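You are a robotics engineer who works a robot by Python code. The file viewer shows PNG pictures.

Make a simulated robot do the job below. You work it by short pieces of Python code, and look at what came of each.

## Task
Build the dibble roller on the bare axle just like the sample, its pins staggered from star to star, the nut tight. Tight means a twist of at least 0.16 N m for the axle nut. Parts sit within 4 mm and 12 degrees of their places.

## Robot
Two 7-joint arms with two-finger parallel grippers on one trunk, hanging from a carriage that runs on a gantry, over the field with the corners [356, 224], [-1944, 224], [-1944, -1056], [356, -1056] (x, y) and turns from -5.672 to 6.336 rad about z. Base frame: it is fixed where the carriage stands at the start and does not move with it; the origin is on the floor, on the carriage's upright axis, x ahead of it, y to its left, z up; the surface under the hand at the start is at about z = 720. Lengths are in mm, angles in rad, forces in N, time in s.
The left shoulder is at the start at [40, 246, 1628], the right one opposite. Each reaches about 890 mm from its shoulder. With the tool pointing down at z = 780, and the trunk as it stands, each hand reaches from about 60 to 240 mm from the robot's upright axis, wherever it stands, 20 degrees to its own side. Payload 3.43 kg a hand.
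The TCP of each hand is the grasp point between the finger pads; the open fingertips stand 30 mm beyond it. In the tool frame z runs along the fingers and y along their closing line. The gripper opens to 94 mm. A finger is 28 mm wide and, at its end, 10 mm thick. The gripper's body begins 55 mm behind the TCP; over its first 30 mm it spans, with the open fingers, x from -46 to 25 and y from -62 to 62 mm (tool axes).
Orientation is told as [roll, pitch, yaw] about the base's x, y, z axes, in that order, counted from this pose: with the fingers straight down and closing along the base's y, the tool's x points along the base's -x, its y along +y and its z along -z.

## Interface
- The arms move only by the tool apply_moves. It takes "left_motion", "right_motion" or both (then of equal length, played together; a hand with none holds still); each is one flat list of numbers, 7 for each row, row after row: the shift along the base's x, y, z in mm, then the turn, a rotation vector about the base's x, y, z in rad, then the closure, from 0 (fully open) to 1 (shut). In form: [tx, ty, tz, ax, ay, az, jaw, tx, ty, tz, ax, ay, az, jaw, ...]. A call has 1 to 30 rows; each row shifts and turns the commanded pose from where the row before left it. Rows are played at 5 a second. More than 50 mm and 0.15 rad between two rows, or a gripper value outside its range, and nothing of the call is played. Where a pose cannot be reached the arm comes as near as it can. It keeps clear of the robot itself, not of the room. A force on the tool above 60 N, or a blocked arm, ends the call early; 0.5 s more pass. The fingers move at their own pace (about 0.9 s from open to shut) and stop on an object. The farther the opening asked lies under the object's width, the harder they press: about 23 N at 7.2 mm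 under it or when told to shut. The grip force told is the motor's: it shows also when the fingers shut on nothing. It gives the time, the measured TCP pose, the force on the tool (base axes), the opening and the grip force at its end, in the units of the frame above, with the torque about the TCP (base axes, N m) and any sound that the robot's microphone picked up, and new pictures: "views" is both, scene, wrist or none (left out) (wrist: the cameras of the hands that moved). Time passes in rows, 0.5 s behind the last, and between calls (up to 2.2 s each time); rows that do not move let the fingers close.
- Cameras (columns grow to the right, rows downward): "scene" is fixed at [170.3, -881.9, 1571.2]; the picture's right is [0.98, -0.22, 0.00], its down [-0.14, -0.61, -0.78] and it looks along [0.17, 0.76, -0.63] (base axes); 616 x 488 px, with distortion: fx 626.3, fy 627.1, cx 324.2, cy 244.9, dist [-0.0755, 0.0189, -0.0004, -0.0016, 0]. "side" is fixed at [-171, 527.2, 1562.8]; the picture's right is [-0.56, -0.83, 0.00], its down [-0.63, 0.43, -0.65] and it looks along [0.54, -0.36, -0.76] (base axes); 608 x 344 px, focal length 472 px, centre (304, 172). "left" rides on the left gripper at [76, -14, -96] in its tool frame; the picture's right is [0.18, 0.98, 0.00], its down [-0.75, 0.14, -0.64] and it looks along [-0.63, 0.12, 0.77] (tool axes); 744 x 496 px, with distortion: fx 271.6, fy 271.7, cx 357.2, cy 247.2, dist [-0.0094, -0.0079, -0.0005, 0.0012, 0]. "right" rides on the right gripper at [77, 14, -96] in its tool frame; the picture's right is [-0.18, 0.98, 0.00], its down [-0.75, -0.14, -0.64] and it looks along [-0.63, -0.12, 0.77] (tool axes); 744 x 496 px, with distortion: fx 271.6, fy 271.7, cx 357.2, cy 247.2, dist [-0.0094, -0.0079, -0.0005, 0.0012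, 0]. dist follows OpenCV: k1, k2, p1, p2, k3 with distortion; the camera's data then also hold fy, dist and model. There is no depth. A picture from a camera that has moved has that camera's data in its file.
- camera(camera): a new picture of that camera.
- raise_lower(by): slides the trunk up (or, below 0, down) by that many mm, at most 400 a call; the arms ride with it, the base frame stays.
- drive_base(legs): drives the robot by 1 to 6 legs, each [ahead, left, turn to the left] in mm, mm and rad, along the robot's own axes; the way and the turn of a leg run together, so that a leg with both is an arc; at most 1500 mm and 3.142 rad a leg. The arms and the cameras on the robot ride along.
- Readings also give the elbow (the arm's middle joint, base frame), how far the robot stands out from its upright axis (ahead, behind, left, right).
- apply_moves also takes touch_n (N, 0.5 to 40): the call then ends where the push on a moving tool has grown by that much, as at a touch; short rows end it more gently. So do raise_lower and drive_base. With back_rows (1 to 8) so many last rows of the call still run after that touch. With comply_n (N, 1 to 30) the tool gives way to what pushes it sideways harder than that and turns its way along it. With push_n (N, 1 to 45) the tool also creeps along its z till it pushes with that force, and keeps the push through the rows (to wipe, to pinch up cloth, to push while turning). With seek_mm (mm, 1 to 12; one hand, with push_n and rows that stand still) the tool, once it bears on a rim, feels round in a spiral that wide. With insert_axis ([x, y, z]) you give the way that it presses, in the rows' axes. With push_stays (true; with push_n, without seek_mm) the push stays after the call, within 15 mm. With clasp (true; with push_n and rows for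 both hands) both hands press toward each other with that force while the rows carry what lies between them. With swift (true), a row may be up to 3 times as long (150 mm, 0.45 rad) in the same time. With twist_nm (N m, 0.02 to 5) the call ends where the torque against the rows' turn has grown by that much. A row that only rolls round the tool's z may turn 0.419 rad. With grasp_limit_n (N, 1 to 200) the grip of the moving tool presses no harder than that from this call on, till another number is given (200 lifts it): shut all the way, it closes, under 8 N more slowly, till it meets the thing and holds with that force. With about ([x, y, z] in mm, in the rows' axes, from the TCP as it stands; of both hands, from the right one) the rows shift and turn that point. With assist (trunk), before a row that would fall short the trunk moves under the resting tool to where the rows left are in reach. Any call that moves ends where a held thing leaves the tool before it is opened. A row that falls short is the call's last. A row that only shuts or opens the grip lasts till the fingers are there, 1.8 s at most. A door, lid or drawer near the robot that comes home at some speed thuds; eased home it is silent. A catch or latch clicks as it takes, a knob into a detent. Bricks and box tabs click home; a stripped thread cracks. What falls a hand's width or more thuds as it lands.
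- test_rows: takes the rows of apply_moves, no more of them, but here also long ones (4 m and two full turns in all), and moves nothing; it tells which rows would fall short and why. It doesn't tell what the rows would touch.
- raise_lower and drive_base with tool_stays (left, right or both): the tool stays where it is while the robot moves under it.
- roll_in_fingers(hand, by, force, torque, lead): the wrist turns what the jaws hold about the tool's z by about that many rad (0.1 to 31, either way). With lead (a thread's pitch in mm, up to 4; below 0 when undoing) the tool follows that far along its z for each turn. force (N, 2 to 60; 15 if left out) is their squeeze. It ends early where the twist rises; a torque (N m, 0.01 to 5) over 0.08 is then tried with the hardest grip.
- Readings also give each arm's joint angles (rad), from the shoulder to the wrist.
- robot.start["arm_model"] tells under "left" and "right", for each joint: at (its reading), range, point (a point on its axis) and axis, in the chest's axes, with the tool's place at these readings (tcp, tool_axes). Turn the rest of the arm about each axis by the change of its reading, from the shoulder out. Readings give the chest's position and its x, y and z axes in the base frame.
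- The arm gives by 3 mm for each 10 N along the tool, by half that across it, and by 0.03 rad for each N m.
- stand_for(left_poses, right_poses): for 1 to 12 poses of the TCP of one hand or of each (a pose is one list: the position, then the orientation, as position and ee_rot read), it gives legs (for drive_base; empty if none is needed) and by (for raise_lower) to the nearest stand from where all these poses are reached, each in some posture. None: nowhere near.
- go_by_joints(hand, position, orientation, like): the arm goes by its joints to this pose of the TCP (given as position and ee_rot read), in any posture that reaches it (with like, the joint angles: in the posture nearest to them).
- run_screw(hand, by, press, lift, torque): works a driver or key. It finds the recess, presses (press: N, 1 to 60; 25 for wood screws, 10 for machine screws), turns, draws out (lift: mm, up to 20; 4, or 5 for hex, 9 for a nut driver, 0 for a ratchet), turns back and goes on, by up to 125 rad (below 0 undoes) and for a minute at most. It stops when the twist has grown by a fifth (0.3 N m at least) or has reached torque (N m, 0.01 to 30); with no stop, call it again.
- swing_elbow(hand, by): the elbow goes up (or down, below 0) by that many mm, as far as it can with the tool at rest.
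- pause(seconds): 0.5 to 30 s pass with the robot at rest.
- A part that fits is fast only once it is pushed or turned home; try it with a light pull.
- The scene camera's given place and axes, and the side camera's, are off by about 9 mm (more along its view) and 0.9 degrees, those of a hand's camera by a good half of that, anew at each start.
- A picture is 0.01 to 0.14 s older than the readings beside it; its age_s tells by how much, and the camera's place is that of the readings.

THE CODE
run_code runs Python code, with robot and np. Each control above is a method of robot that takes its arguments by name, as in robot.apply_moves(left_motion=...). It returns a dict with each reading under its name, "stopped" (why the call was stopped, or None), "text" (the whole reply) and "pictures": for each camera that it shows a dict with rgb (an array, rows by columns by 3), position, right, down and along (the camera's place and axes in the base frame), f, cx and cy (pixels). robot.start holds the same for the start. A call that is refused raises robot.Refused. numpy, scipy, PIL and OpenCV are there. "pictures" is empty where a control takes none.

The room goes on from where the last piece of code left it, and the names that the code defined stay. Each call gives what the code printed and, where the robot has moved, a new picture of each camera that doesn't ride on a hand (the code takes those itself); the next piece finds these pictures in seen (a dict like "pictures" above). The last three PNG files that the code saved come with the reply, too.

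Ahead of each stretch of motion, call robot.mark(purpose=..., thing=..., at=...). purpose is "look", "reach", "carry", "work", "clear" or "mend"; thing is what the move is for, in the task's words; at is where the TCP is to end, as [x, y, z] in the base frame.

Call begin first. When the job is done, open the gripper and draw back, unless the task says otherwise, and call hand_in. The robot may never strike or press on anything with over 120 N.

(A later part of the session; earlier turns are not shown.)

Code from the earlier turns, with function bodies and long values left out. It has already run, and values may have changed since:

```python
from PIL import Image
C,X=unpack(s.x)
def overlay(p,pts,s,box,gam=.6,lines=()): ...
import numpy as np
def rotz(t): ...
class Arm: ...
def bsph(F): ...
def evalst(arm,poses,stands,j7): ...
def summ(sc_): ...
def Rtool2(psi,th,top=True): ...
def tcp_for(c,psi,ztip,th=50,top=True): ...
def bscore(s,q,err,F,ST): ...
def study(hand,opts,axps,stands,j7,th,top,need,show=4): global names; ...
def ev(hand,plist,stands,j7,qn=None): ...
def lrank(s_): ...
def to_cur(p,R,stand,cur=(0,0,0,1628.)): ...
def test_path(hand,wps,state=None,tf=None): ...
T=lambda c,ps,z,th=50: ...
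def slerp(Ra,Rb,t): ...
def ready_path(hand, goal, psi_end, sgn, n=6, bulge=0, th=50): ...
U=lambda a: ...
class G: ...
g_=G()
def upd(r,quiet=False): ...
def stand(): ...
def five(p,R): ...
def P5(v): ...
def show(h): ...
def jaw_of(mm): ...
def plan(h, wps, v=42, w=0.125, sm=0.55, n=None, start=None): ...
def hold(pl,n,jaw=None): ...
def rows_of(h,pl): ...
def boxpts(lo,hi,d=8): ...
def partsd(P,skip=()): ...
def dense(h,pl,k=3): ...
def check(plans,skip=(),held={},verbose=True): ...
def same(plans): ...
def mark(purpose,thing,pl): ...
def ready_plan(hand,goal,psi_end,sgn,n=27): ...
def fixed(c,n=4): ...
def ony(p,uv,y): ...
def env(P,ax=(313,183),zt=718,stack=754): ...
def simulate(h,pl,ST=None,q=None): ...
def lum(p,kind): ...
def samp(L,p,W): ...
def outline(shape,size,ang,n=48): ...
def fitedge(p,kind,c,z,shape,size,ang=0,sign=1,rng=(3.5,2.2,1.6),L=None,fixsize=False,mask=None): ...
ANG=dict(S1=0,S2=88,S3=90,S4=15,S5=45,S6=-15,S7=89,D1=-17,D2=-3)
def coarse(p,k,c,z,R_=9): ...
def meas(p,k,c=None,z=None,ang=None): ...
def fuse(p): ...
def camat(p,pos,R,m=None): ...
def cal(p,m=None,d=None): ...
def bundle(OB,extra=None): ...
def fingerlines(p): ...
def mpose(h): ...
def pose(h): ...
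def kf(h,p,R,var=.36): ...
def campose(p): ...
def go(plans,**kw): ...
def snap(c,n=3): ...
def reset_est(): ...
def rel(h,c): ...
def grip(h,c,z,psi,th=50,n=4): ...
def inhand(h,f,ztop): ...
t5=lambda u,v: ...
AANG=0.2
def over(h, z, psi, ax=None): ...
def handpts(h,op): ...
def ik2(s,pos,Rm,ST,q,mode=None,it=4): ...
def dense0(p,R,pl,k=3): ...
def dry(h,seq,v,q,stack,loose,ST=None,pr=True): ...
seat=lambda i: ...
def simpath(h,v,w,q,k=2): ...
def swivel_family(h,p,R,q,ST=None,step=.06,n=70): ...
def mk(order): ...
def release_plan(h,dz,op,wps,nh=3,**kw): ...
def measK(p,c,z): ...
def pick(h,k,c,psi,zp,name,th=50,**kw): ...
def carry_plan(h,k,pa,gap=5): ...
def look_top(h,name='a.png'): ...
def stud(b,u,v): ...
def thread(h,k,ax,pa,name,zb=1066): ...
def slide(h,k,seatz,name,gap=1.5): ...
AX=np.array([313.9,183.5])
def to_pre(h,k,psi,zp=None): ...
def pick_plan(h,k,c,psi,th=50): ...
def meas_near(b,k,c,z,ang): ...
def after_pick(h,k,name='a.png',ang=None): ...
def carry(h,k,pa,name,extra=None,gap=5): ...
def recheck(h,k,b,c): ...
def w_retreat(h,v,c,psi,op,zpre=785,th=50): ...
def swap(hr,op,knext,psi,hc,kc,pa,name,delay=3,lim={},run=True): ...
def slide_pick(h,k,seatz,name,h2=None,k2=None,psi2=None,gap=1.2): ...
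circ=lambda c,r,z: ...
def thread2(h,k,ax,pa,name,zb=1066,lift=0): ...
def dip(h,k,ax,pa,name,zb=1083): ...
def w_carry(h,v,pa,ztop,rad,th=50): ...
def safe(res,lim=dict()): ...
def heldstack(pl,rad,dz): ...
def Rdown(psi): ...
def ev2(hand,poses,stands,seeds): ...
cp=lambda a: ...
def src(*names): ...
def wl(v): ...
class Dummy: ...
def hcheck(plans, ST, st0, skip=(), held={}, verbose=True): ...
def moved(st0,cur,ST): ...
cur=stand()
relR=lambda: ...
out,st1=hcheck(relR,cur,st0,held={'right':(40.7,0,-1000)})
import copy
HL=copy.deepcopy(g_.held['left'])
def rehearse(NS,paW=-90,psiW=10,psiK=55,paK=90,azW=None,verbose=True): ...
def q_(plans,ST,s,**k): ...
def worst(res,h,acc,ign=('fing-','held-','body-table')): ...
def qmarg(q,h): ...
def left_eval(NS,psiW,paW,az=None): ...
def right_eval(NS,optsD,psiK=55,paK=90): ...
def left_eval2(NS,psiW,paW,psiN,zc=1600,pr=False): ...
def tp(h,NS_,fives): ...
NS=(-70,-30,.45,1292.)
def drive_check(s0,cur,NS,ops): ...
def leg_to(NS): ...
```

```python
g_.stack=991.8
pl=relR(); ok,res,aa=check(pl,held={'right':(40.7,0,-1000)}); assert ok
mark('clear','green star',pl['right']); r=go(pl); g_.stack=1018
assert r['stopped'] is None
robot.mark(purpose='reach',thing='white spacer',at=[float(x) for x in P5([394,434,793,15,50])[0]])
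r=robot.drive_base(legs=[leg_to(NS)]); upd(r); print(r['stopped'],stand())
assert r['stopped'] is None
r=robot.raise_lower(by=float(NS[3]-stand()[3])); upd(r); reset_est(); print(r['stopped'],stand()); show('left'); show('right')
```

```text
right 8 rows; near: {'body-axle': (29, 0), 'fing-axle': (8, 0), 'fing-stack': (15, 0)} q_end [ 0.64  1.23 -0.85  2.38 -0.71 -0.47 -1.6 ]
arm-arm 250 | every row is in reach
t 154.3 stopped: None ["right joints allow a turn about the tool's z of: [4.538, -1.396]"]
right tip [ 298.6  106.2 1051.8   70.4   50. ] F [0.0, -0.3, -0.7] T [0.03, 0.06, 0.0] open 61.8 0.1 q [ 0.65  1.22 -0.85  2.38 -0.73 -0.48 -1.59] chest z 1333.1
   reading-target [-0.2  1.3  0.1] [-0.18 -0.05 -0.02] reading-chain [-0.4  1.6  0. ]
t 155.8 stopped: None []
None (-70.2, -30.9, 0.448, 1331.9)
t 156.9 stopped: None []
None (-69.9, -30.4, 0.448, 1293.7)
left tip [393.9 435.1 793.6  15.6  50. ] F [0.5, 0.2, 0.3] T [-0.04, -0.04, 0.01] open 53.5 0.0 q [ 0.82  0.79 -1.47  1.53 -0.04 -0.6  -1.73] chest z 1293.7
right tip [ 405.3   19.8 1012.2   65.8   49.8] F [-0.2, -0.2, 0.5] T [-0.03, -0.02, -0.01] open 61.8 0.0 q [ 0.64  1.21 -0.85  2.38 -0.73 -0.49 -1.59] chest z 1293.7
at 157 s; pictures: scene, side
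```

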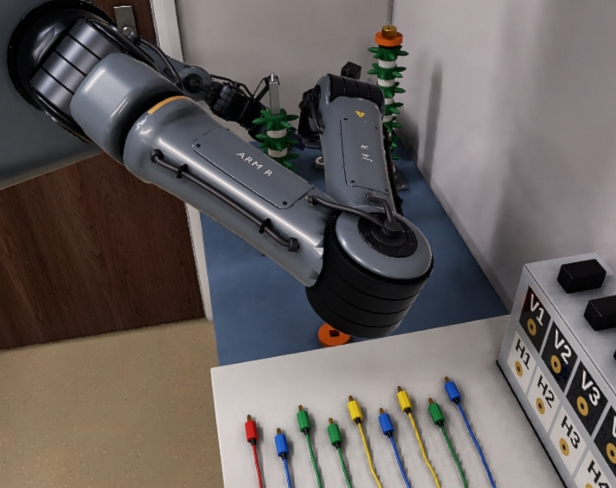

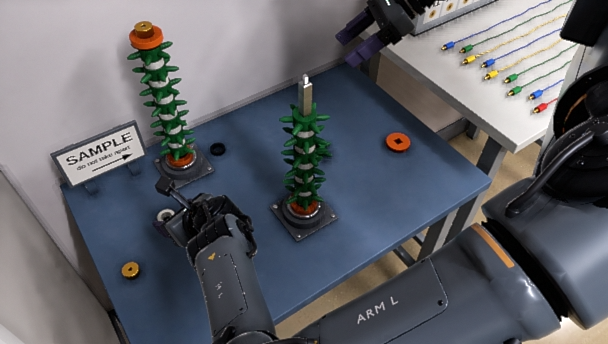

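```python
pl=same({'left':plan('left',[[*(X['W6'][:2]-[18,2]),772,11,50,54],[*X['W6'][:2],752.5,10,50,54]],n=8),'right':plan('right',[[*X['S2'][:2],850,82,50,62],[*X['S2'][:2],763.8,88,50,62]])})
ok,res,aa=check(pl,skip=['W6','S2'])
assert ok and safe(res) and aa>25
mark('reach','white spacer',pl['left']); r=go(pl)
bl=snap('left'); br=snap('right')
fW=meas_near(bl,'W6',X['W6'][:2],X['W6'][2],0); fS=meas_near(br,'S2',X['S2'][:2],X['S2'][2],88)
for k,f in(('W6',fW),('S2',fS)): print(k,(f['c']-X[k][:2]).round(1),round(f['ang'],1),round(f['size'],1),f['n'])
Image.fromarray(np.hstack([overlay(b_,np.c_[f['E'],np.full(len(f['E']),X[k][2])],3,(250,130,460,330),.6) for b_,f,k in((bl,fW,'W6'),(br,fS,'S2'))])).save('a.png')
```

```text
left 8 rows; near: {'fing-table': (33, 7)} q_end [ 0.86  0.57 -1.49  1.13 -0.07 -0.36 -1.78]
right 8 rows; near: {} q_end [ 0.54  0.82 -1.1   1.53 -0.5   0.03 -2.46]
arm-arm 272 | every row is in reach
t 159.0 stopped: None ["left joints allow a turn about the tool's z of: [2.094, -4.538]", "right joints allow a turn about the tool's z of: [6.283, -0.698]"]
left tip [462.2 437.6 751.3  10.   50. ] F [0.6, 1.0, 0.6] T [-0.01, 0.02, -0.04] open 53.5 0.1 q [ 0.86  0.56 -1.48  1.12 -0.07 -0.35 -1.79] chest z 1293.6
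   reading-target [ 1.5 -0.7 -2.4] [-0.17 -0.11 -0.04] reading-chain [ 1.5 -0.7 -2.4]
right tip [444.8  59.6 760.2  88.1  50.1] F [-0.8, 0.2, 0.3] T [0.02, -0.02, -0.05] open 61.8 0.1 q [ 0.53  0.82 -1.1   1.52 -0.49  0.03 -2.46] chest z 1293.6
   reading-target [ 0.2 -0.1 -3.6] [ 0.07 -0.19  0.11] reading-chain [0. 0. 0.]
W6 [ 0.1 -0.1] -0.0 23.7 48
S2 [ 0.1 -0.3] 87.7 17.3 48
at 159 s; pictures: scene, side, a.png
```

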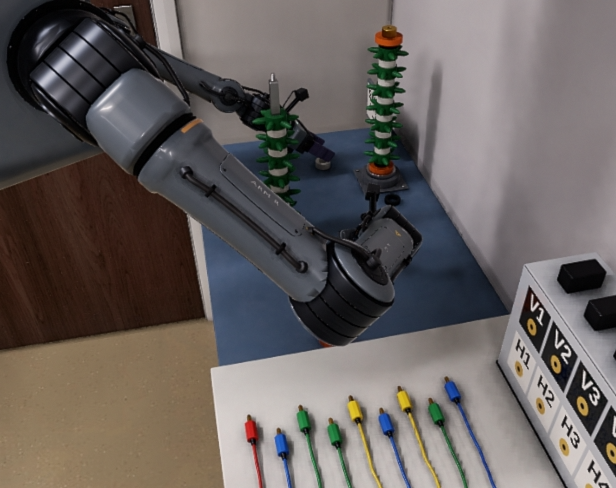

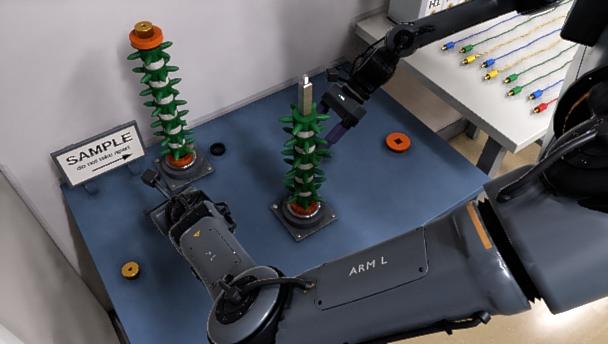

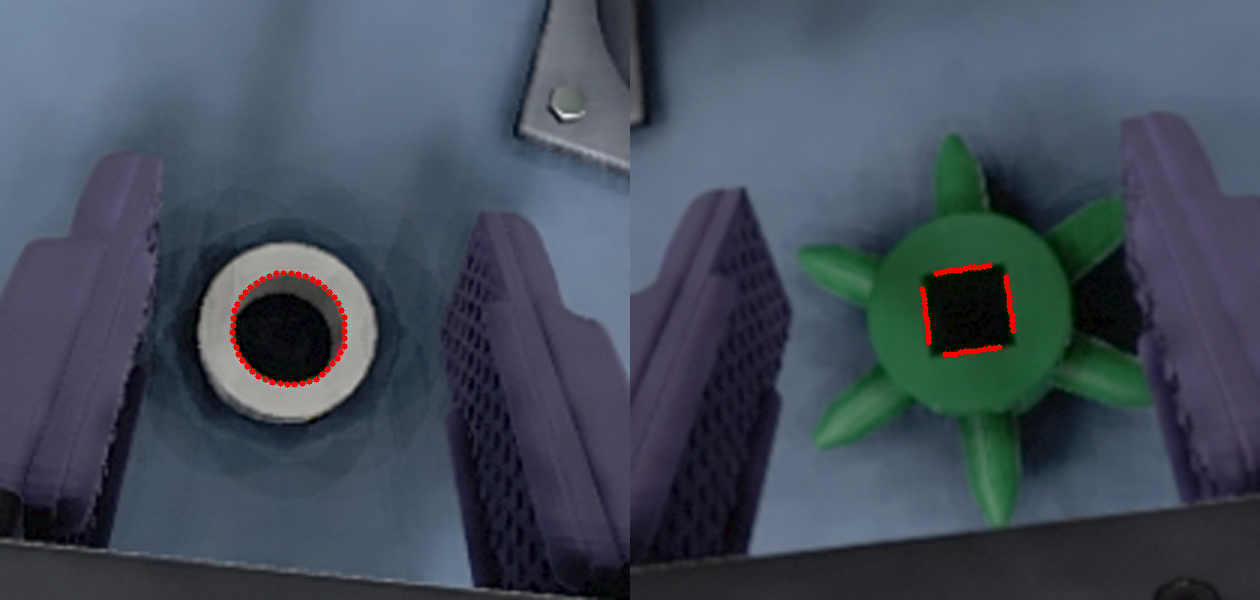

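```python
ANG['S2']=fS['ang']
pl=same({'left':pick_plan('left','W6',fW['c'],10),'right':pick_plan('right','S2',fS['c'],fS['ang'])})
ok,res,aa=check(pl,skip=['W6','S2'],held={'left':(36,0,-1000),'right':(41,0,-1000)})
assert ok
mark('reach','white spacer',pl['left']); r=go(pl)
after_pick('left','W6','a.png'); after_pick('right','S2','b.png');
```

```text
left 6 rows; near: {'fing-table': (2, 2)} q_end [ 0.83  0.5  -1.5   1.01 -0.02 -0.3  -1.8 ]
right 6 rows; near: {'fing-table': (14, 5)} q_end [ 0.52  0.77 -1.12  1.43 -0.46  0.06 -2.51]
arm-arm 276 | every row is in reach
t 161.2 stopped: None ["left joints allow a turn about the tool's z of: [2.094, -4.538]", "right joints allow a turn about the tool's z of: [6.283, -1.222]"]
left tip [460.9 438.  722.8  10.   50.1] F [0.9, -0.9, -0.6] T [-0.01, 0.0, 0.01] open 33.6 23.0 q [ 0.83  0.5  -1.5   1.   -0.02 -0.3  -1.81] chest z 1293.6
   reading-target [-1.   0.4  0.9] [ 0.33 -0.19 -0.1 ] reading-chain [-0.1  0.6 -0.6]
right tip [444.8  59.9 734.4  87.7  50. ] F [0.0, 0.9, -0.5] T [0.01, 0.03, 0.02] open 41.0 23.0 q [ 0.52  0.78 -1.11  1.44 -0.46  0.06 -2.5 ] chest z 1293.6
   reading-target [ 0.9 -0.3  1.7] [-0.08  0.34 -0.07] reading-chain [0.7 0.6 2.3]
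W6 rel [ 0.4  -0.34] ang -0.0 size 23.59 33
in hand {'c': array([-3.35,  0.31, 21.6 ]), 'up': array([ 0.77, -0.  , -0.64]), 'da': np.float64(-9.962220639769699), 'top': np.float64(13.558903503755914)}
S2 rel [-0.44 -0.03] ang 87.75 size 17.49 37
in hand {'c': array([-5.98, -0.01, 22.68]), 'up': array([ 0.77, -0.  , -0.64]), 'da': np.float64(0.0865121771891495), 'top': np.float64(10.848446661300954)}
at 161 s; pictures: scene, side, a.png, b.png
```

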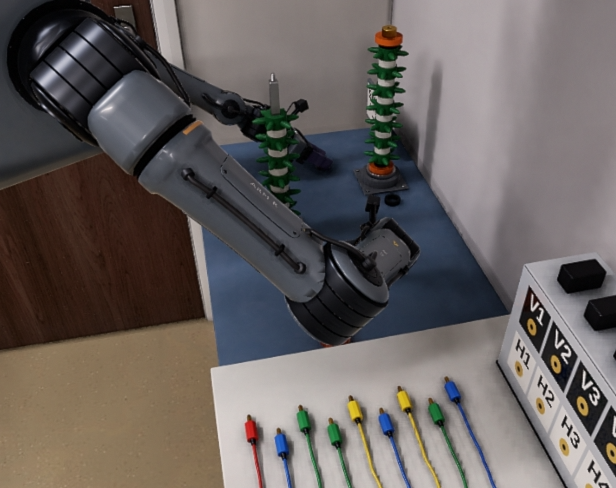

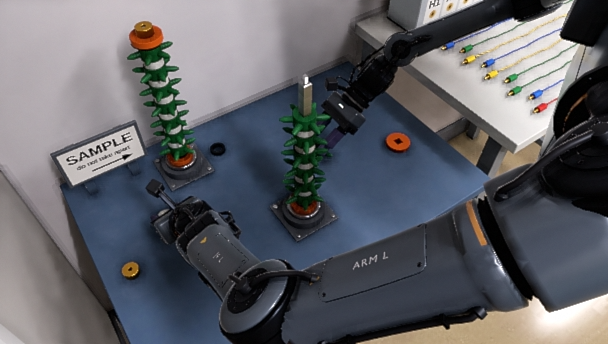

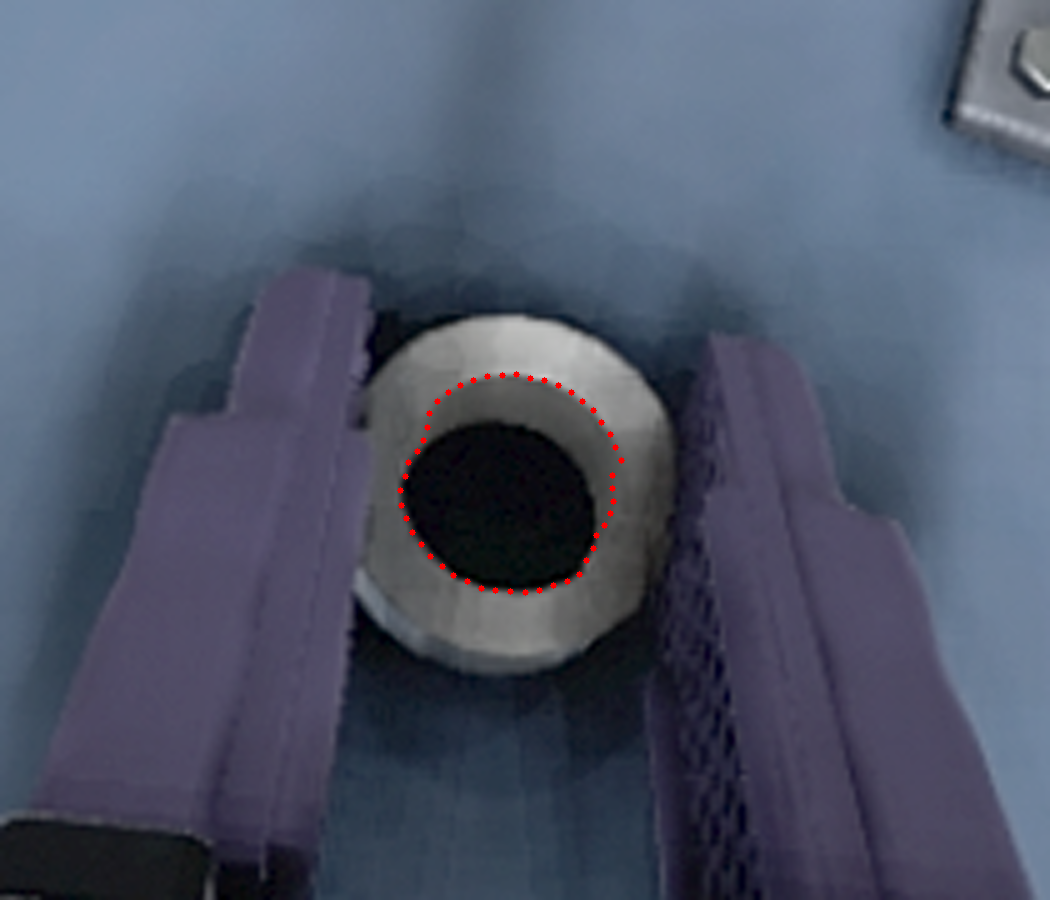

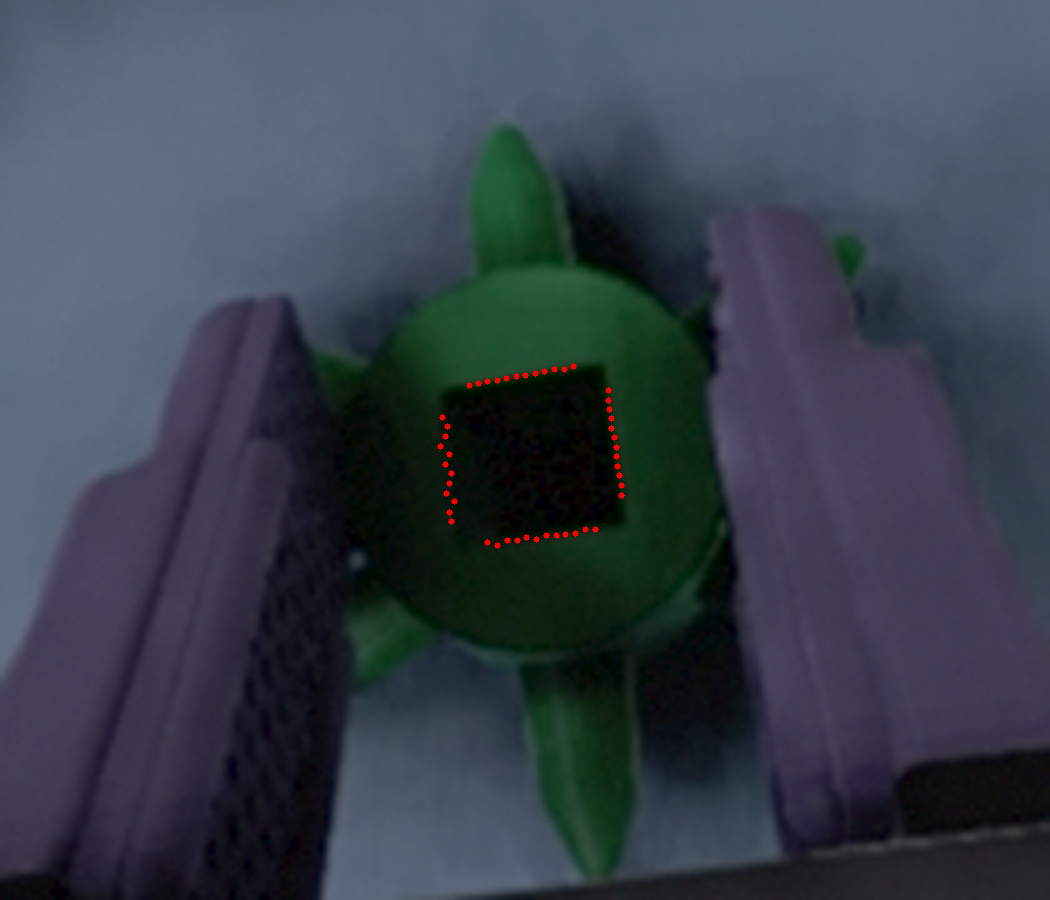

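```python
paW=-60
pp,hd=carry_plan('left','W6',paW); print(heldstack(pp,19,hd[2]))
b,c=carry('left','W6',paW,'white spacer')
```

```text
92.61657672696063
left 17 rows; near: {'fing-axle': (8, 16), 'fing-table': (10, 0), 'held-axle': (5, 16)} q_end [ 1.48  0.9  -1.41  2.1  -0.83  0.22 -1.77]
arm-arm 274 | every row is in reach
t 165.1 stopped: None ["left joints allow a turn about the tool's z of: [1.222, -4.887]"]
left tip [ 313.8  183.1 1103.5  -60.    50. ] F [0.4, 0.0, -0.3] T [-0.03, 0.0, 0.03] open 33.6 23.7 q [ 1.47  0.89 -1.4   2.1  -0.83  0.22 -1.76] chest z 1292.6
   reading-target [-0.5 -2.3 -0.1] [-0.21  0.09 -0.13] reading-chain [ 0.2 -2.  -1.3]
part middle [ 313.65  182.52 1117.02] tip [ 313.69  183.02 1103.46  -60.02   50.03]
at 165 s; pictures: scene, side, a.png
```

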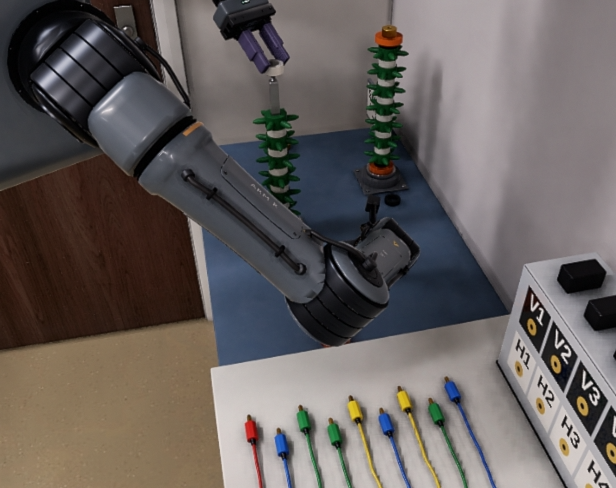

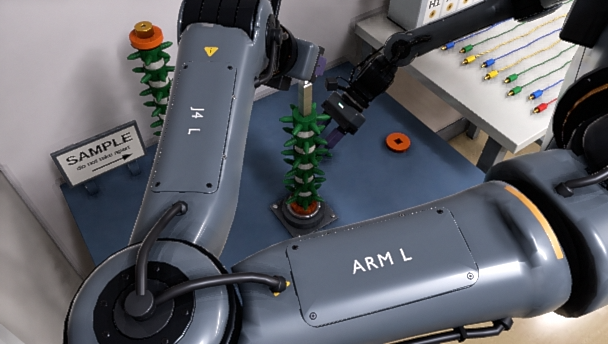

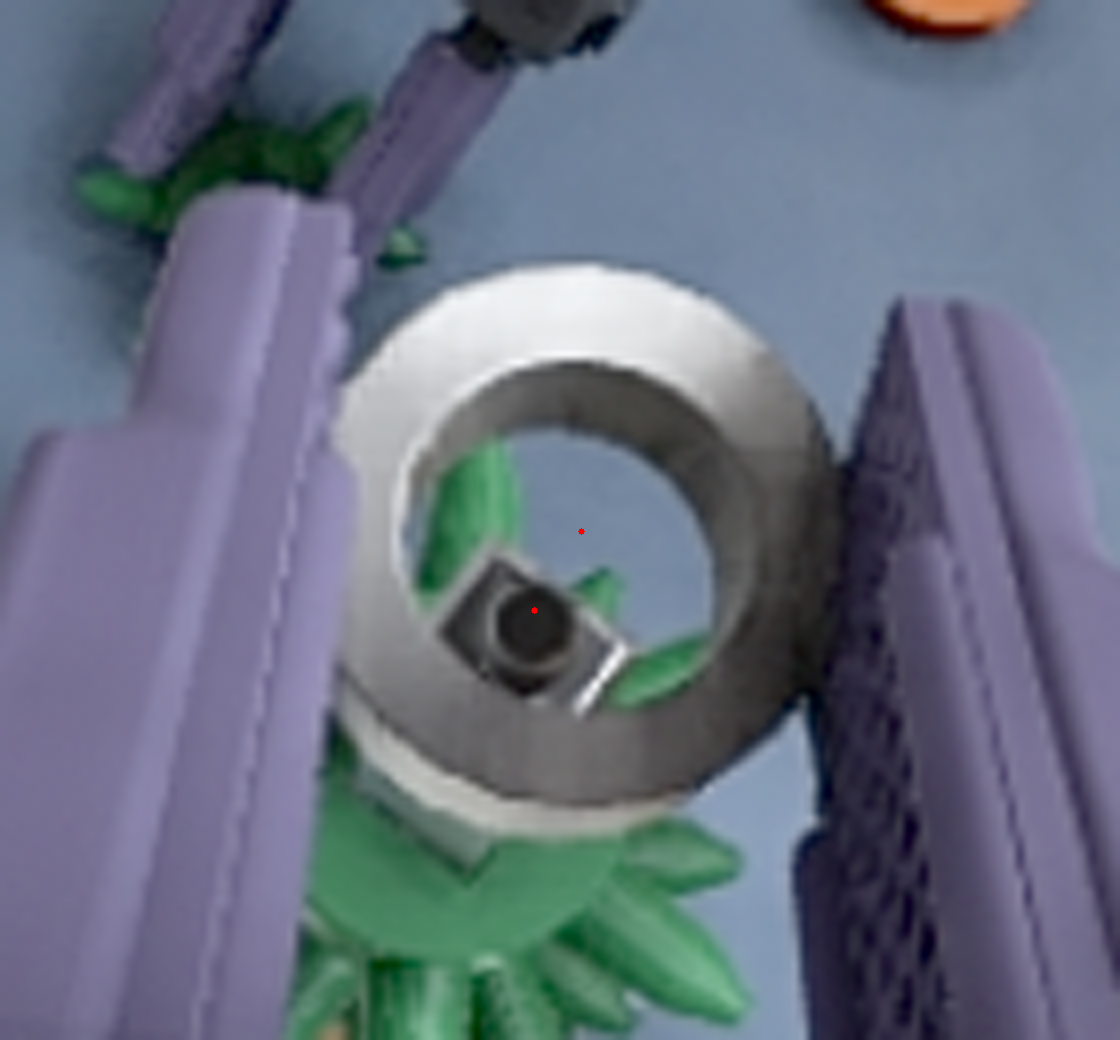

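```python
a=stud(b,535,622); d=a-c[:2]; print(d)
ax=AX+.5*d
b,c=dip('left','W6',ax,paW,'white spacer',zb=1084)
```

```text
axle seen at [313.28 184.14]
[-0.38  1.62]
t 166.3 stopped: None ["left joints allow a turn about the tool's z of: [1.222, -4.887]"]
left tip [ 313.8  185.  1087.2  -60.    50. ] F [-0.3, -0.1, 0.0] T [0.04, 0.02, 0.01] open 33.6 23.6 q [ 1.44  0.89 -1.42  2.09 -0.82  0.21 -1.8 ] chest z 1292.6
   reading-target [ 0.1  0.8 -0.1] [-0.09  0.12  0.03] reading-chain [ 0.6  0.1 -1.4]
part middle [ 313.79  184.86 1100.72] tip [ 313.84  185.37 1087.16  -60.01   49.99]
at 166 s; pictures: scene, side, a.png
```

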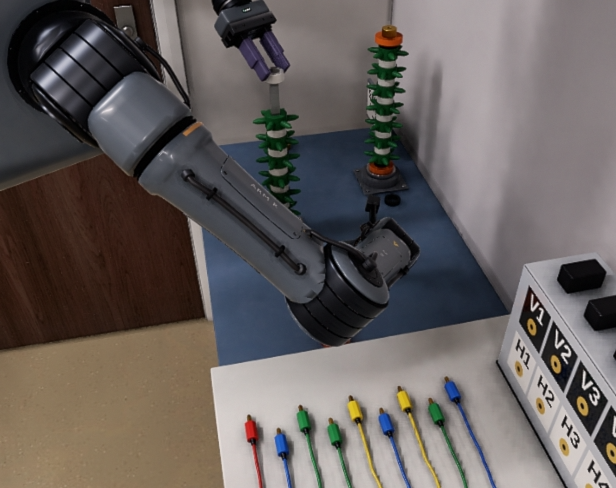

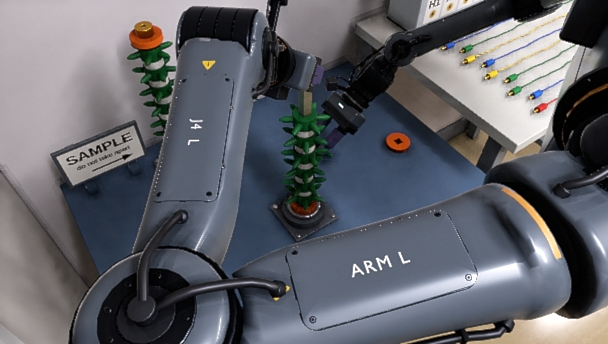

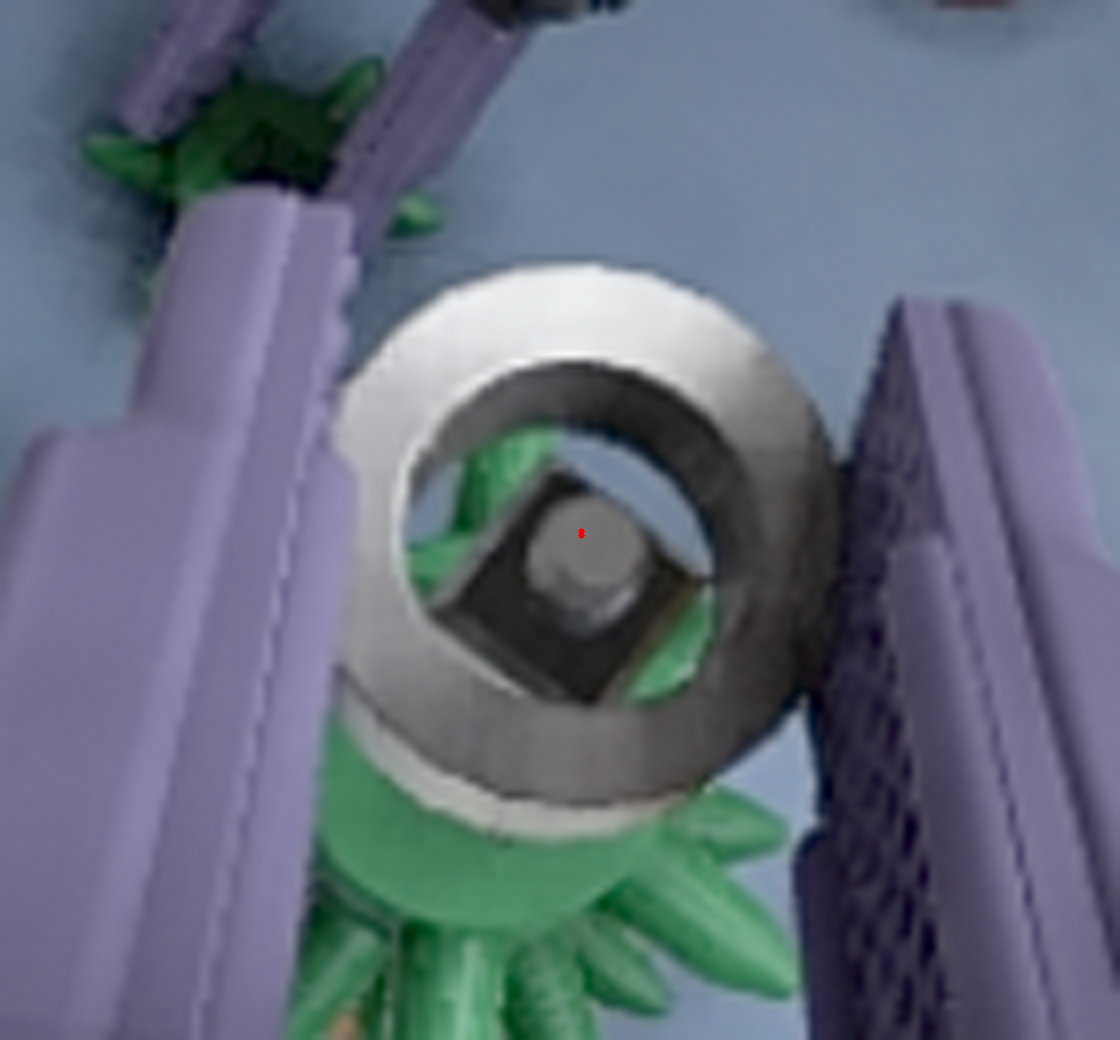

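```python
a=stud(b,597,541); d=a-c[:2]; print(d)
ax=ax+.9*d
okk=thread2('left','W6',ax,paW,'white spacer',zb=1066); print(okk)
if okk: okk=slide_pick('left','W6',1018,'white spacer')
else: b,c=look_top('left')
```

```text
axle seen at [312.79 183.18]
[-1.   -1.68]
t 167.8 stopped: None ["left joints allow a turn about the tool's z of: [1.222, -4.887]"]
left tip [ 313.   183.7 1069.2  -60.    49.9] F [0.4, 0.1, 0.2] T [0.01, -0.01, -0.03] open 33.6 22.6 q [ 1.41  0.89 -1.44  2.09 -0.8   0.18 -1.83] chest z 1292.6
   reading-target [ 0.7  2.  -0. ] [ 0.32  0.1  -0.16] reading-chain [ 1.3  1.9 -1.4]
True
left 3 rows; near: {'body-axle': (31, 2), 'fing-axle': (5, 2), 'fing-stack': (4, 2)} q_end [ 1.33  0.89 -1.49  2.06 -0.73  0.13 -1.93]
arm-arm 224 | every row is in reach
t 169.3 stopped: None ["left joints allow a turn about the tool's z of: [1.047, -5.061]"]
left tip [ 312.9  184.3 1022.3  -60.1   49.9] F [0.7, -2.3, -0.4] T [-0.06, -0.03, -0.01] open 33.6 22.9 q [ 1.36  0.89 -1.51  2.06 -0.72  0.14 -1.92] chest z 1291.3
   reading-target [-0.3  2.4 -0.8] [ 0.2  -0.06 -0.16] reading-chain [ 0.4  2.7 -2.1]
part bottom at 1019.0
at 169 s; pictures: scene, side, a.png
```

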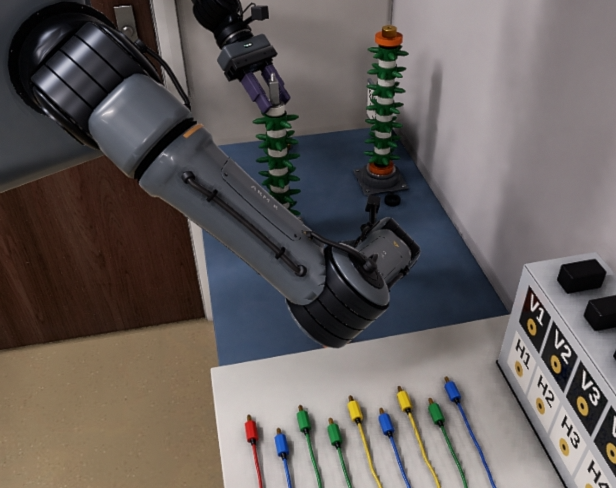

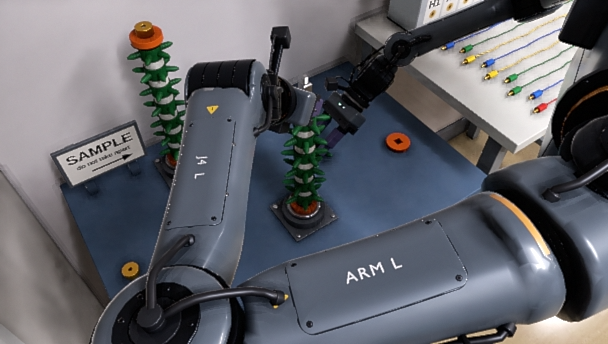

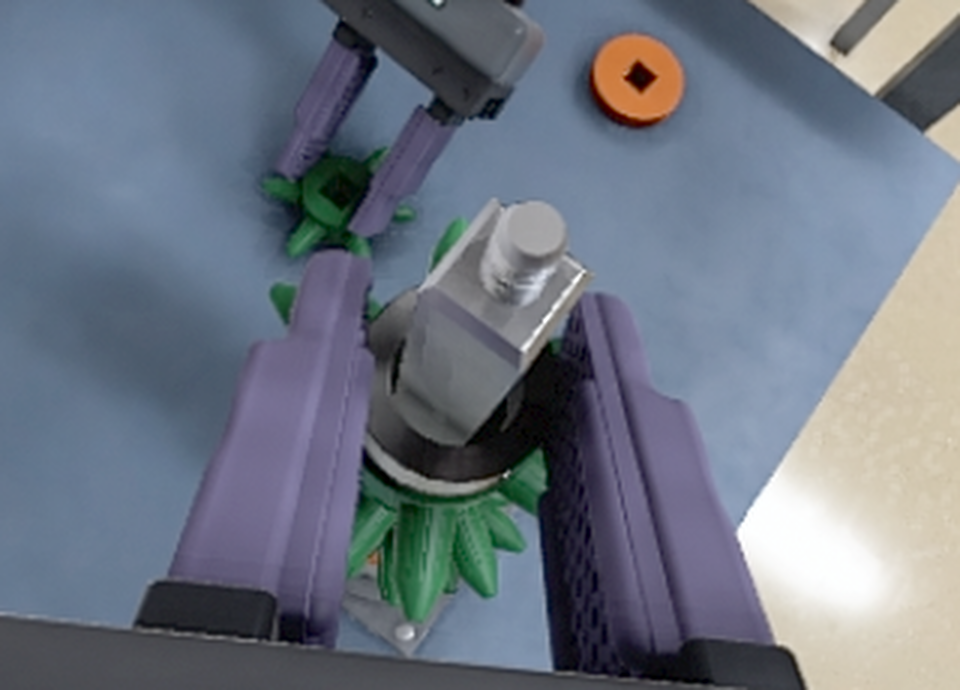

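```python
g_.stack=1018; cur=stand(); print(cur)
s0={h:(*pose(h),np.array(g_.s[h+'_joint angles'])) for h in('left','right')}
def nut_eval(zc,psiN,psiA,zc2=None,xy=None):
    sv=(g_.stack,list(g_.loose)); 
    try:
        g_.loose=[]; ST=(*(xy or cur[:3]),zc); acc={}
        vw=five(*to_cur(*P5([*X['N'][:2],775,psiN,.01]),ST,cur)); vw[3]=psiN+np.degrees(cur[2]-ST[2]); vw[4]=.01
        r_,s=q_(lambda:{'left':plan('left',[[*(AX-64*U(-60)),1064,-60,50],[*(AX-160*U(-60)),1030,-60+(vw[3]+60)*.3,35],vw])},cur,s0); worst(r_,'left',acc); qw=s['left'][2]
        s=moved(s,cur,ST); 
        r_,s=q_(lambda:{'left':plan('left',[[*X['N'][:2],722,psiN,.01]],start=np.r_[X['N'][:2],775,psiN,.01,50],v=20)},ST,s); worst(r_,'left',acc); qn=s['left'][2]
        ST2=(*ST[:3],zc2 or zc+400); s=moved(s,ST,ST2); g_.stack=1081; zz=722+ST2[3]-zc
        r_,s=q_(lambda:{'left':plan('left',[[*AX,1105,psiA,.01],[*AX,1084,psiA,.01]],start=np.r_[X['N'][:2],zz,psiN,.01,30])},ST2,s); worst(r_,'left',acc); qa=s['left'][2]
        return {k:v for k,v in acc.items() if v<45},qw.round(2),qn.round(2),qa.round(2)
    finally: g_.stack,g_.loose=sv
print(P5([384,547,722,-45,.01]))
for zc in(1130,1170,1210):
    for psiN in(-45,0,30):
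        print(zc,psiN,*nut_eval(zc,psiN,psiN))
```

```text
(-69.7, -30.3, 0.448, 1291.3)
(array([393.9, 537.1, 752. ]), array([[ 0.71, -0.71,  0.  ],
       [-0.71, -0.71, -0.  ],
       [ 0.  , -0.  , -1.  ]]))
1130 -45 {'body-axle': 38} [ 1.56  0.24 -2.02  0.45 -1.35  0.4  -2.55] [ 1.46  0.16 -2.2   0.32 -1.22  0.56 -2.5 ] [ 1.28  0.2  -1.65  1.48 -1.41 -0.27 -1.53]
1130 0 {'body-axle': 38, 'ik': -51} [ 1.55  0.15 -2.27  0.31 -1.29  0.65 -1.75] [ 1.46  0.13 -2.43  0.3  -1.1   0.76 -1.6 ] [ 1.24 -0.37 -1.19  0.06 -1.44 -0.51 -1.62]
1130 30 {'body-axle': 38, 'body-wally': 33, 'ik': -352} [ 1.55  0.16 -2.33  0.32 -1.25  0.7  -1.2 ] [ 1.46  0.13 -2.47  0.3  -1.06  0.8  -1.05] [ 1.66 -0.16 -1.59  0.06 -1.44 -0.01 -1.  ]
1170 -45 {'body-axle': 38} [ 1.48  0.18 -2.13  0.34 -1.26  0.51 -2.54] [ 1.39  0.12 -2.41  0.29 -1.03  0.73 -2.34] [ 1.15  0.18 -1.57  1.38 -1.41 -0.39 -1.64]
1170 0 {'body-axle': 38} [ 1.49  0.14 -2.38  0.31 -1.15  0.73 -1.64] [ 1.45  0.15 -2.54  0.42 -0.88  0.79 -1.39] [ 1.46  0.12 -2.04  1.45 -1.08 -0.06 -0.68]
1170 30 {'body-axle': 38, 'body-wally': 33} [ 1.49  0.14 -2.43  0.31 -1.12  0.77 -1.1 ] [ 1.34  0.08 -2.54  0.16 -0.98  0.87 -1.01] [ 1.23  0.21 -1.68  1.4  -1.33 -0.3  -0.33]
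1210 -45 {'body-axle': 38, 'ik': 37} [ 1.41  0.13 -2.34  0.29 -1.1   0.68 -2.4 ] [ 1.27  0.05 -2.54  0.13 -0.91  0.86 -2.26] [ 1.31  0.11 -1.97  1.35 -1.1  -0.16 -1.55]
1210 0 {'body-axle': 38, 'ik': -19} [ 1.42  0.11 -2.53  0.29 -0.97  0.83 -1.49] [ 1.22  0.02 -2.54  0.06 -0.93  0.92 -1.52] [ 1.    0.17 -1.43  1.24 -1.4  -0.54 -1.04]
1210 30 {'body-axle': 38, 'body-wally': 33, 'ik': -12} [ 1.47  0.17 -2.54  0.43 -0.9   0.79 -0.89] [ 1.25  0.05 -2.54  0.06 -0.9   0.9  -0.97] [ 1.43  0.08 -2.15  1.38 -0.96 -0.03 -0.17]
at 169 s; pictures: none, as the robot has not moved
```

```python
def TD(c,z,psi,op=None):
    v=[*(np.array(c[:2])-14*U(psi)),z,psi,.01]; return v+([op] if op else [])
print(P5(TD(X['N'],722,-45))[0])
def nut_eval(ST,psiN,psiA,zc2=1628):
    sv=(g_.stack,list(g_.loose)); 
    try:
        g_.loose=[]; acc={}
        pw=to_cur(*P5(TD(X['N'],770,psiN)),ST,cur)[0]; pw_=psiN+np.degrees(cur[2]-ST[2]); vw=TD(pw,pw[2]-30,pw_)
        r_,s=q_(lambda:{'left':plan('left',[[*(AX-64*U(-60)),1064,-60,50],[*(AX-150*U(-60)),1010,-60+(pw_+60)*.3,35],vw])},cur,s0); worst(r_,'left',acc); qw=s['left'][2]
        s=moved(s,cur,ST); 
        r_,s=q_(lambda:{'left':plan('left',[TD(X['N'],722,psiN)],start=np.r_[TD(X['N'],770,psiN),50],v=20)},ST,s); worst(r_,'left',acc); qn=s['left'][2]
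        ST2=(*ST[:3],zc2); s=moved(s,ST,ST2); g_.stack=1081; zz=722+ST2[3]-ST[3]
        r_,s=q_(lambda:{'left':plan('left',[TD(AX*.7+X['N'][:2]*.3,1110,psiA),TD(AX,1105,psiA),TD(AX,1084,psiA)],start=np.r_[TD(X['N'],zz,psiN),30])},ST2,s); worst(r_,'left',acc); qa=s['left'][2]
        return {k:v for k,v in acc.items() if v<45},np.round(vw),qw.round(2),qn.round(2),qa.round(2)
    finally: g_.stack,g_.loose=sv
for ST in[(-40,100,.448,cur[3]),(-70,110,.3,cur[3]),(-100,100,.2,cur[3]),(-60,150,.448,cur[3]),(-110,140,.2,cur[3])]:
    for psiN in(-45,0):
        print(ST,psiN,*nut_eval(ST,psiN,psiN))
```

```text
[383.97 547.52 752.  ]
(-40, 100, 0.448, 1291.3) -45 {'arm-wally': 30, 'body-axle': 38} [344. 427. 770. -45.   0.] [ 1.3   0.37 -1.87  0.96 -1.1   0.01 -2.17] [ 1.22  0.28 -1.91  0.78 -1.02  0.06 -2.23] [ 1.11 -0.07 -1.82  1.31 -1.24 -0.39 -1.43]
(-40, 100, 0.448, 1291.3) 0 {'arm-wally': 21, 'body-axle': 38} [340. 417. 770.   0.   0.] [ 1.25  0.38 -1.75  0.94 -1.16 -0.07 -1.45] [ 1.18  0.29 -1.79  0.75 -1.07 -0.02 -1.52] [ 1.05 -0.06 -1.73  1.29 -1.29 -0.46 -0.69]
(-70, 110, 0.3, 1291.3) -45 {'arm-wally': 16, 'body-axle': 38} [304. 478. 770. -37.   0.] [ 1.29  0.53 -1.84  1.05 -1.09 -0.01 -2.11] [ 1.21  0.45 -1.87  0.88 -1.01  0.02 -2.16] [ 1.12  0.02 -1.79  1.31 -1.24 -0.38 -1.38]
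(-70, 110, 0.3, 1291.3) 0 {'arm-wally': 13, 'body-axle': 38} [301. 467. 770.   8.   0.] [ 1.24  0.54 -1.73  1.03 -1.15 -0.08 -1.37] [ 1.17  0.45 -1.76  0.86 -1.06 -0.04 -1.44] [ 1.07  0.03 -1.71  1.3  -1.28 -0.44 -0.64]
(-100, 100, 0.2, 1291.3) -45 {'arm-wally': 28, 'body-axle': 38} [278. 529. 770. -31.   0.] [ 1.28  0.61 -1.83  1.   -1.08  0.02 -2.12] [ 1.2   0.52 -1.86  0.83 -1.    0.07 -2.18] [ 1.14  0.12 -1.76  1.31 -1.22 -0.35 -1.39]
(-100, 100, 0.2, 1291.3) 0 {'arm-wally': 20, 'body-axle': 38} [276. 519. 770.  14.   0.] [ 1.23  0.61 -1.72  0.98 -1.13 -0.04 -1.39] [ 1.16  0.52 -1.76  0.81 -1.04  0.   -1.45] [ 1.09  0.13 -1.68  1.29 -1.26 -0.41 -0.65]
(-60, 150, 0.448, 1291.3) -45 {'arm-wally': 15, 'body-axle': 38} [364. 377. 770. -45.   0.] [ 1.3   0.27 -1.87  0.94 -1.12 -0.   -2.09] [ 1.21  0.19 -1.92  0.76 -1.04  0.04 -2.16] [ 1.1  -0.24 -1.83  1.12 -1.24 -0.35 -1.45]
(-60, 150, 0.448, 1291.3) 0 {'arm-wally': 7, 'body-axle': 38} [360. 367. 770.   0.   0.] [ 1.25  0.28 -1.75  0.92 -1.17 -0.09 -1.37] [ 1.17  0.19 -1.79  0.72 -1.08 -0.04 -1.45] [ 1.05 -0.23 -1.75  1.1  -1.28 -0.43 -0.71]
(-110, 140, 0.2, 1291.3) -45 {'arm-wally': 3, 'body-axle': 38} [297. 493. 770. -31.   0.] [ 1.28  0.55 -1.83  1.02 -1.1  -0.   -2.05] [ 1.2   0.46 -1.86  0.85 -1.01  0.03 -2.11] [ 1.14 -0.01 -1.77  1.18 -1.22 -0.33 -1.39]
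(-110, 140, 0.2, 1291.3) 0 {'arm-wally': 5, 'body-axle': 38} [296. 483. 770.  14.   0.] [ 1.23  0.56 -1.72  1.   -1.15 -0.07 -1.32] [ 1.16  0.47 -1.75  0.83 -1.06 -0.03 -1.38] [ 1.09  0.   -1.69  1.16 -1.26 -0.39 -0.65]
at 169 s; pictures: none, as the robot has not moved
```

```python
for ST in[(-20,40,.448,cur[3]),(-30,60,.448,cur[3]),(-50,50,.3,cur[3]),(-10,50,.55,cur[3]),(-40,40,.448,1250)]:
    for psiN,psiA in((-45,-45),(-70,-70)):
        print(ST,psiN,*nut_eval(ST,psiN,psiA))
```

```text
(-20, 40, 0.448, 1291.3) -45 {'body-axle': 38} [324. 487. 770. -45.   0.] [ 1.3   0.45 -1.88  0.91 -1.08  0.06 -2.29] [ 1.21  0.35 -1.92  0.71 -1.    0.12 -2.35] [ 1.12  0.11 -1.81  1.48 -1.23 -0.42 -1.46]
(-20, 40, 0.448, 1291.3) -70 {'body-axle': 38} [329. 490. 770. -70.   0.] [ 1.33  0.44 -1.96  0.93 -1.05  0.11 -2.68] [ 1.24  0.35 -2.    0.73 -0.97  0.16 -2.74] [ 1.16  0.1  -1.87  1.48 -1.2  -0.38 -1.87]
(-30, 60, 0.448, 1291.3) -45 {'body-axle': 38} [334. 467. 770. -45.   0.] [ 1.3   0.41 -1.88  0.91 -1.09  0.05 -2.25] [ 1.22  0.32 -1.92  0.71 -1.01  0.11 -2.32] [ 1.12  0.05 -1.81  1.41 -1.24 -0.4  -1.45]
(-30, 60, 0.448, 1291.3) -70 {'body-axle': 38} [339. 470. 770. -70.   0.] [ 1.33  0.41 -1.96  0.93 -1.05  0.1  -2.65] [ 1.24  0.31 -2.    0.74 -0.98  0.15 -2.7 ] [ 1.16  0.04 -1.87  1.42 -1.2  -0.36 -1.86]
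(-50, 50, 0.3, 1291.3) -45 {'body-axle': 38} [275. 534. 770. -37.   0.] [ 1.29  0.62 -1.85  1.01 -1.08  0.03 -2.22] [ 1.2   0.53 -1.88  0.84 -0.99  0.07 -2.27] [ 1.12  0.21 -1.78  1.48 -1.22 -0.41 -1.4 ]
(-50, 50, 0.3, 1291.3) -70 {'body-axle': 38} [279. 538. 770. -62.   0.] [ 1.32  0.61 -1.92  1.02 -1.04  0.07 -2.62] [ 1.23  0.52 -1.95  0.86 -0.96  0.11 -2.67] [ 1.16  0.2  -1.83  1.49 -1.19 -0.38 -1.82]
(-10, 50, 0.55, 1291.3) -45 {'body-axle': 38} [364. 435. 770. -51.   0.] [ 1.31  0.29 -1.92  0.81 -1.09  0.09 -2.32] [ 1.21  0.18 -1.98  0.57 -1.01  0.17 -2.39] [ 1.12 -0.   -1.83  1.41 -1.24 -0.41 -1.5 ]
(-10, 50, 0.55, 1291.3) -70 {'body-axle': 38} [369. 438. 770. -76.   0.] [ 1.34  0.29 -1.99  0.83 -1.05  0.14 -2.71] [ 1.23  0.18 -2.05  0.6  -0.98  0.22 -2.76] [ 1.16 -0.02 -1.89  1.42 -1.2  -0.36 -1.9 ]
(-40, 40, 0.448, 1250) -45 {'body-axle': 38} [344. 487. 811. -45.   0.] [ 1.38  0.43 -1.88  0.9  -1.15  0.1  -2.28] [ 1.29  0.35 -1.92  0.73 -1.08  0.13 -2.34] [ 1.14  0.08 -1.82  1.4  -1.22 -0.38 -1.5 ]
(-40, 40, 0.448, 1250) -70 {'body-axle': 38} [349. 490. 811. -70.   0.] [ 1.41  0.42 -1.95  0.92 -1.12  0.14 -2.68] [ 1.31  0.34 -1.99  0.76 -1.04  0.18 -2.72] [ 1.18  0.07 -1.87  1.41 -1.19 -0.34 -1.91]
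at 169 s; pictures: none, as the robot has not moved
```

```python
NS3=(cur[0]+40,cur[1]+90,cur[2],cur[3])
vw=TD(X['N'][:2]-[40,90],775,-45,50)
pa=90+AANG-g_.held['right']['da']; print(pa)
pl={'left':release_plan('left',0,54,lambda v:[[*(AX-64*U(v[3])),v[2]+42,v[3],50],[*(AX-150*U(v[3])),1010,-55,35],vw])}
pp,hd=carry_plan('right','S2',pa); pl['right']=[(*pose('right'),1.)]*3+pp; pl=same(pl)
ok,res,aa=check(pl,held={'left':(g_.s['left_opening'],0,-1000),'right':hd})
g_.stack=1034.8; print(heldstack(pl['right'],44,hd[2]))
if ok and safe(res,{'fing-axle':3}) and aa>25:
    mark('carry','green star',pl['right']); go(pl); b,c=look_top('right')
else: print('NOT PLAYED')
```

```text
90.11348782281085
left 17 rows; near: {'body-axle': (32, 2), 'fing-axle': (5, 0), 'fing-stack': (4, 0)} q_end [ 1.31  0.42 -1.88  0.93 -1.1   0.05 -2.25]
right 17 rows; near: {'fing-axle': (20, 16), 'fing-table': (15, 2), 'held-axle': (5, 16)} q_end [ 1.14  0.62 -0.95  2.21 -1.21 -0.33 -1.37]
arm-arm 178 | every row is in reach
33.130549116058475
t 173.7 stopped: None ["left joints allow a turn about the tool's z of: [1.222, -6.283]", "right joints allow a turn about the tool's z of: [4.363, -1.571]"]
left tip [333.7 466.5 778.6 -45.    0.1] F [0.6, 0.4, 0.6] T [0.01, -0.03, 0.01] open 50.9 0.1 q [ 1.3   0.43 -1.84  0.93 -1.12  0.02 -2.27] chest z 1292.4
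   reading-target [-0.4 -0.9  3.6] [ 0.01 -0.07 -0.01] reading-chain [0. 0. 0.]
right tip [ 313.   183.8 1119.5   90.3   50. ] F [0.0, 0.1, -0.3] T [-0.03, -0.02, -0.01] open 41.0 22.9 q [ 1.15  0.62 -0.95  2.22 -1.21 -0.33 -1.37] chest z 1292.4
   reading-target [-0.8 -0.2  3.8] [0.02 0.04 0.15] reading-chain [0. 0. 0.]
part middle [ 313.13  183.42 1129.85] tip [ 313.14  183.89 1119.     90.21   50.07]
at 174 s; pictures: scene, side, a.png
```

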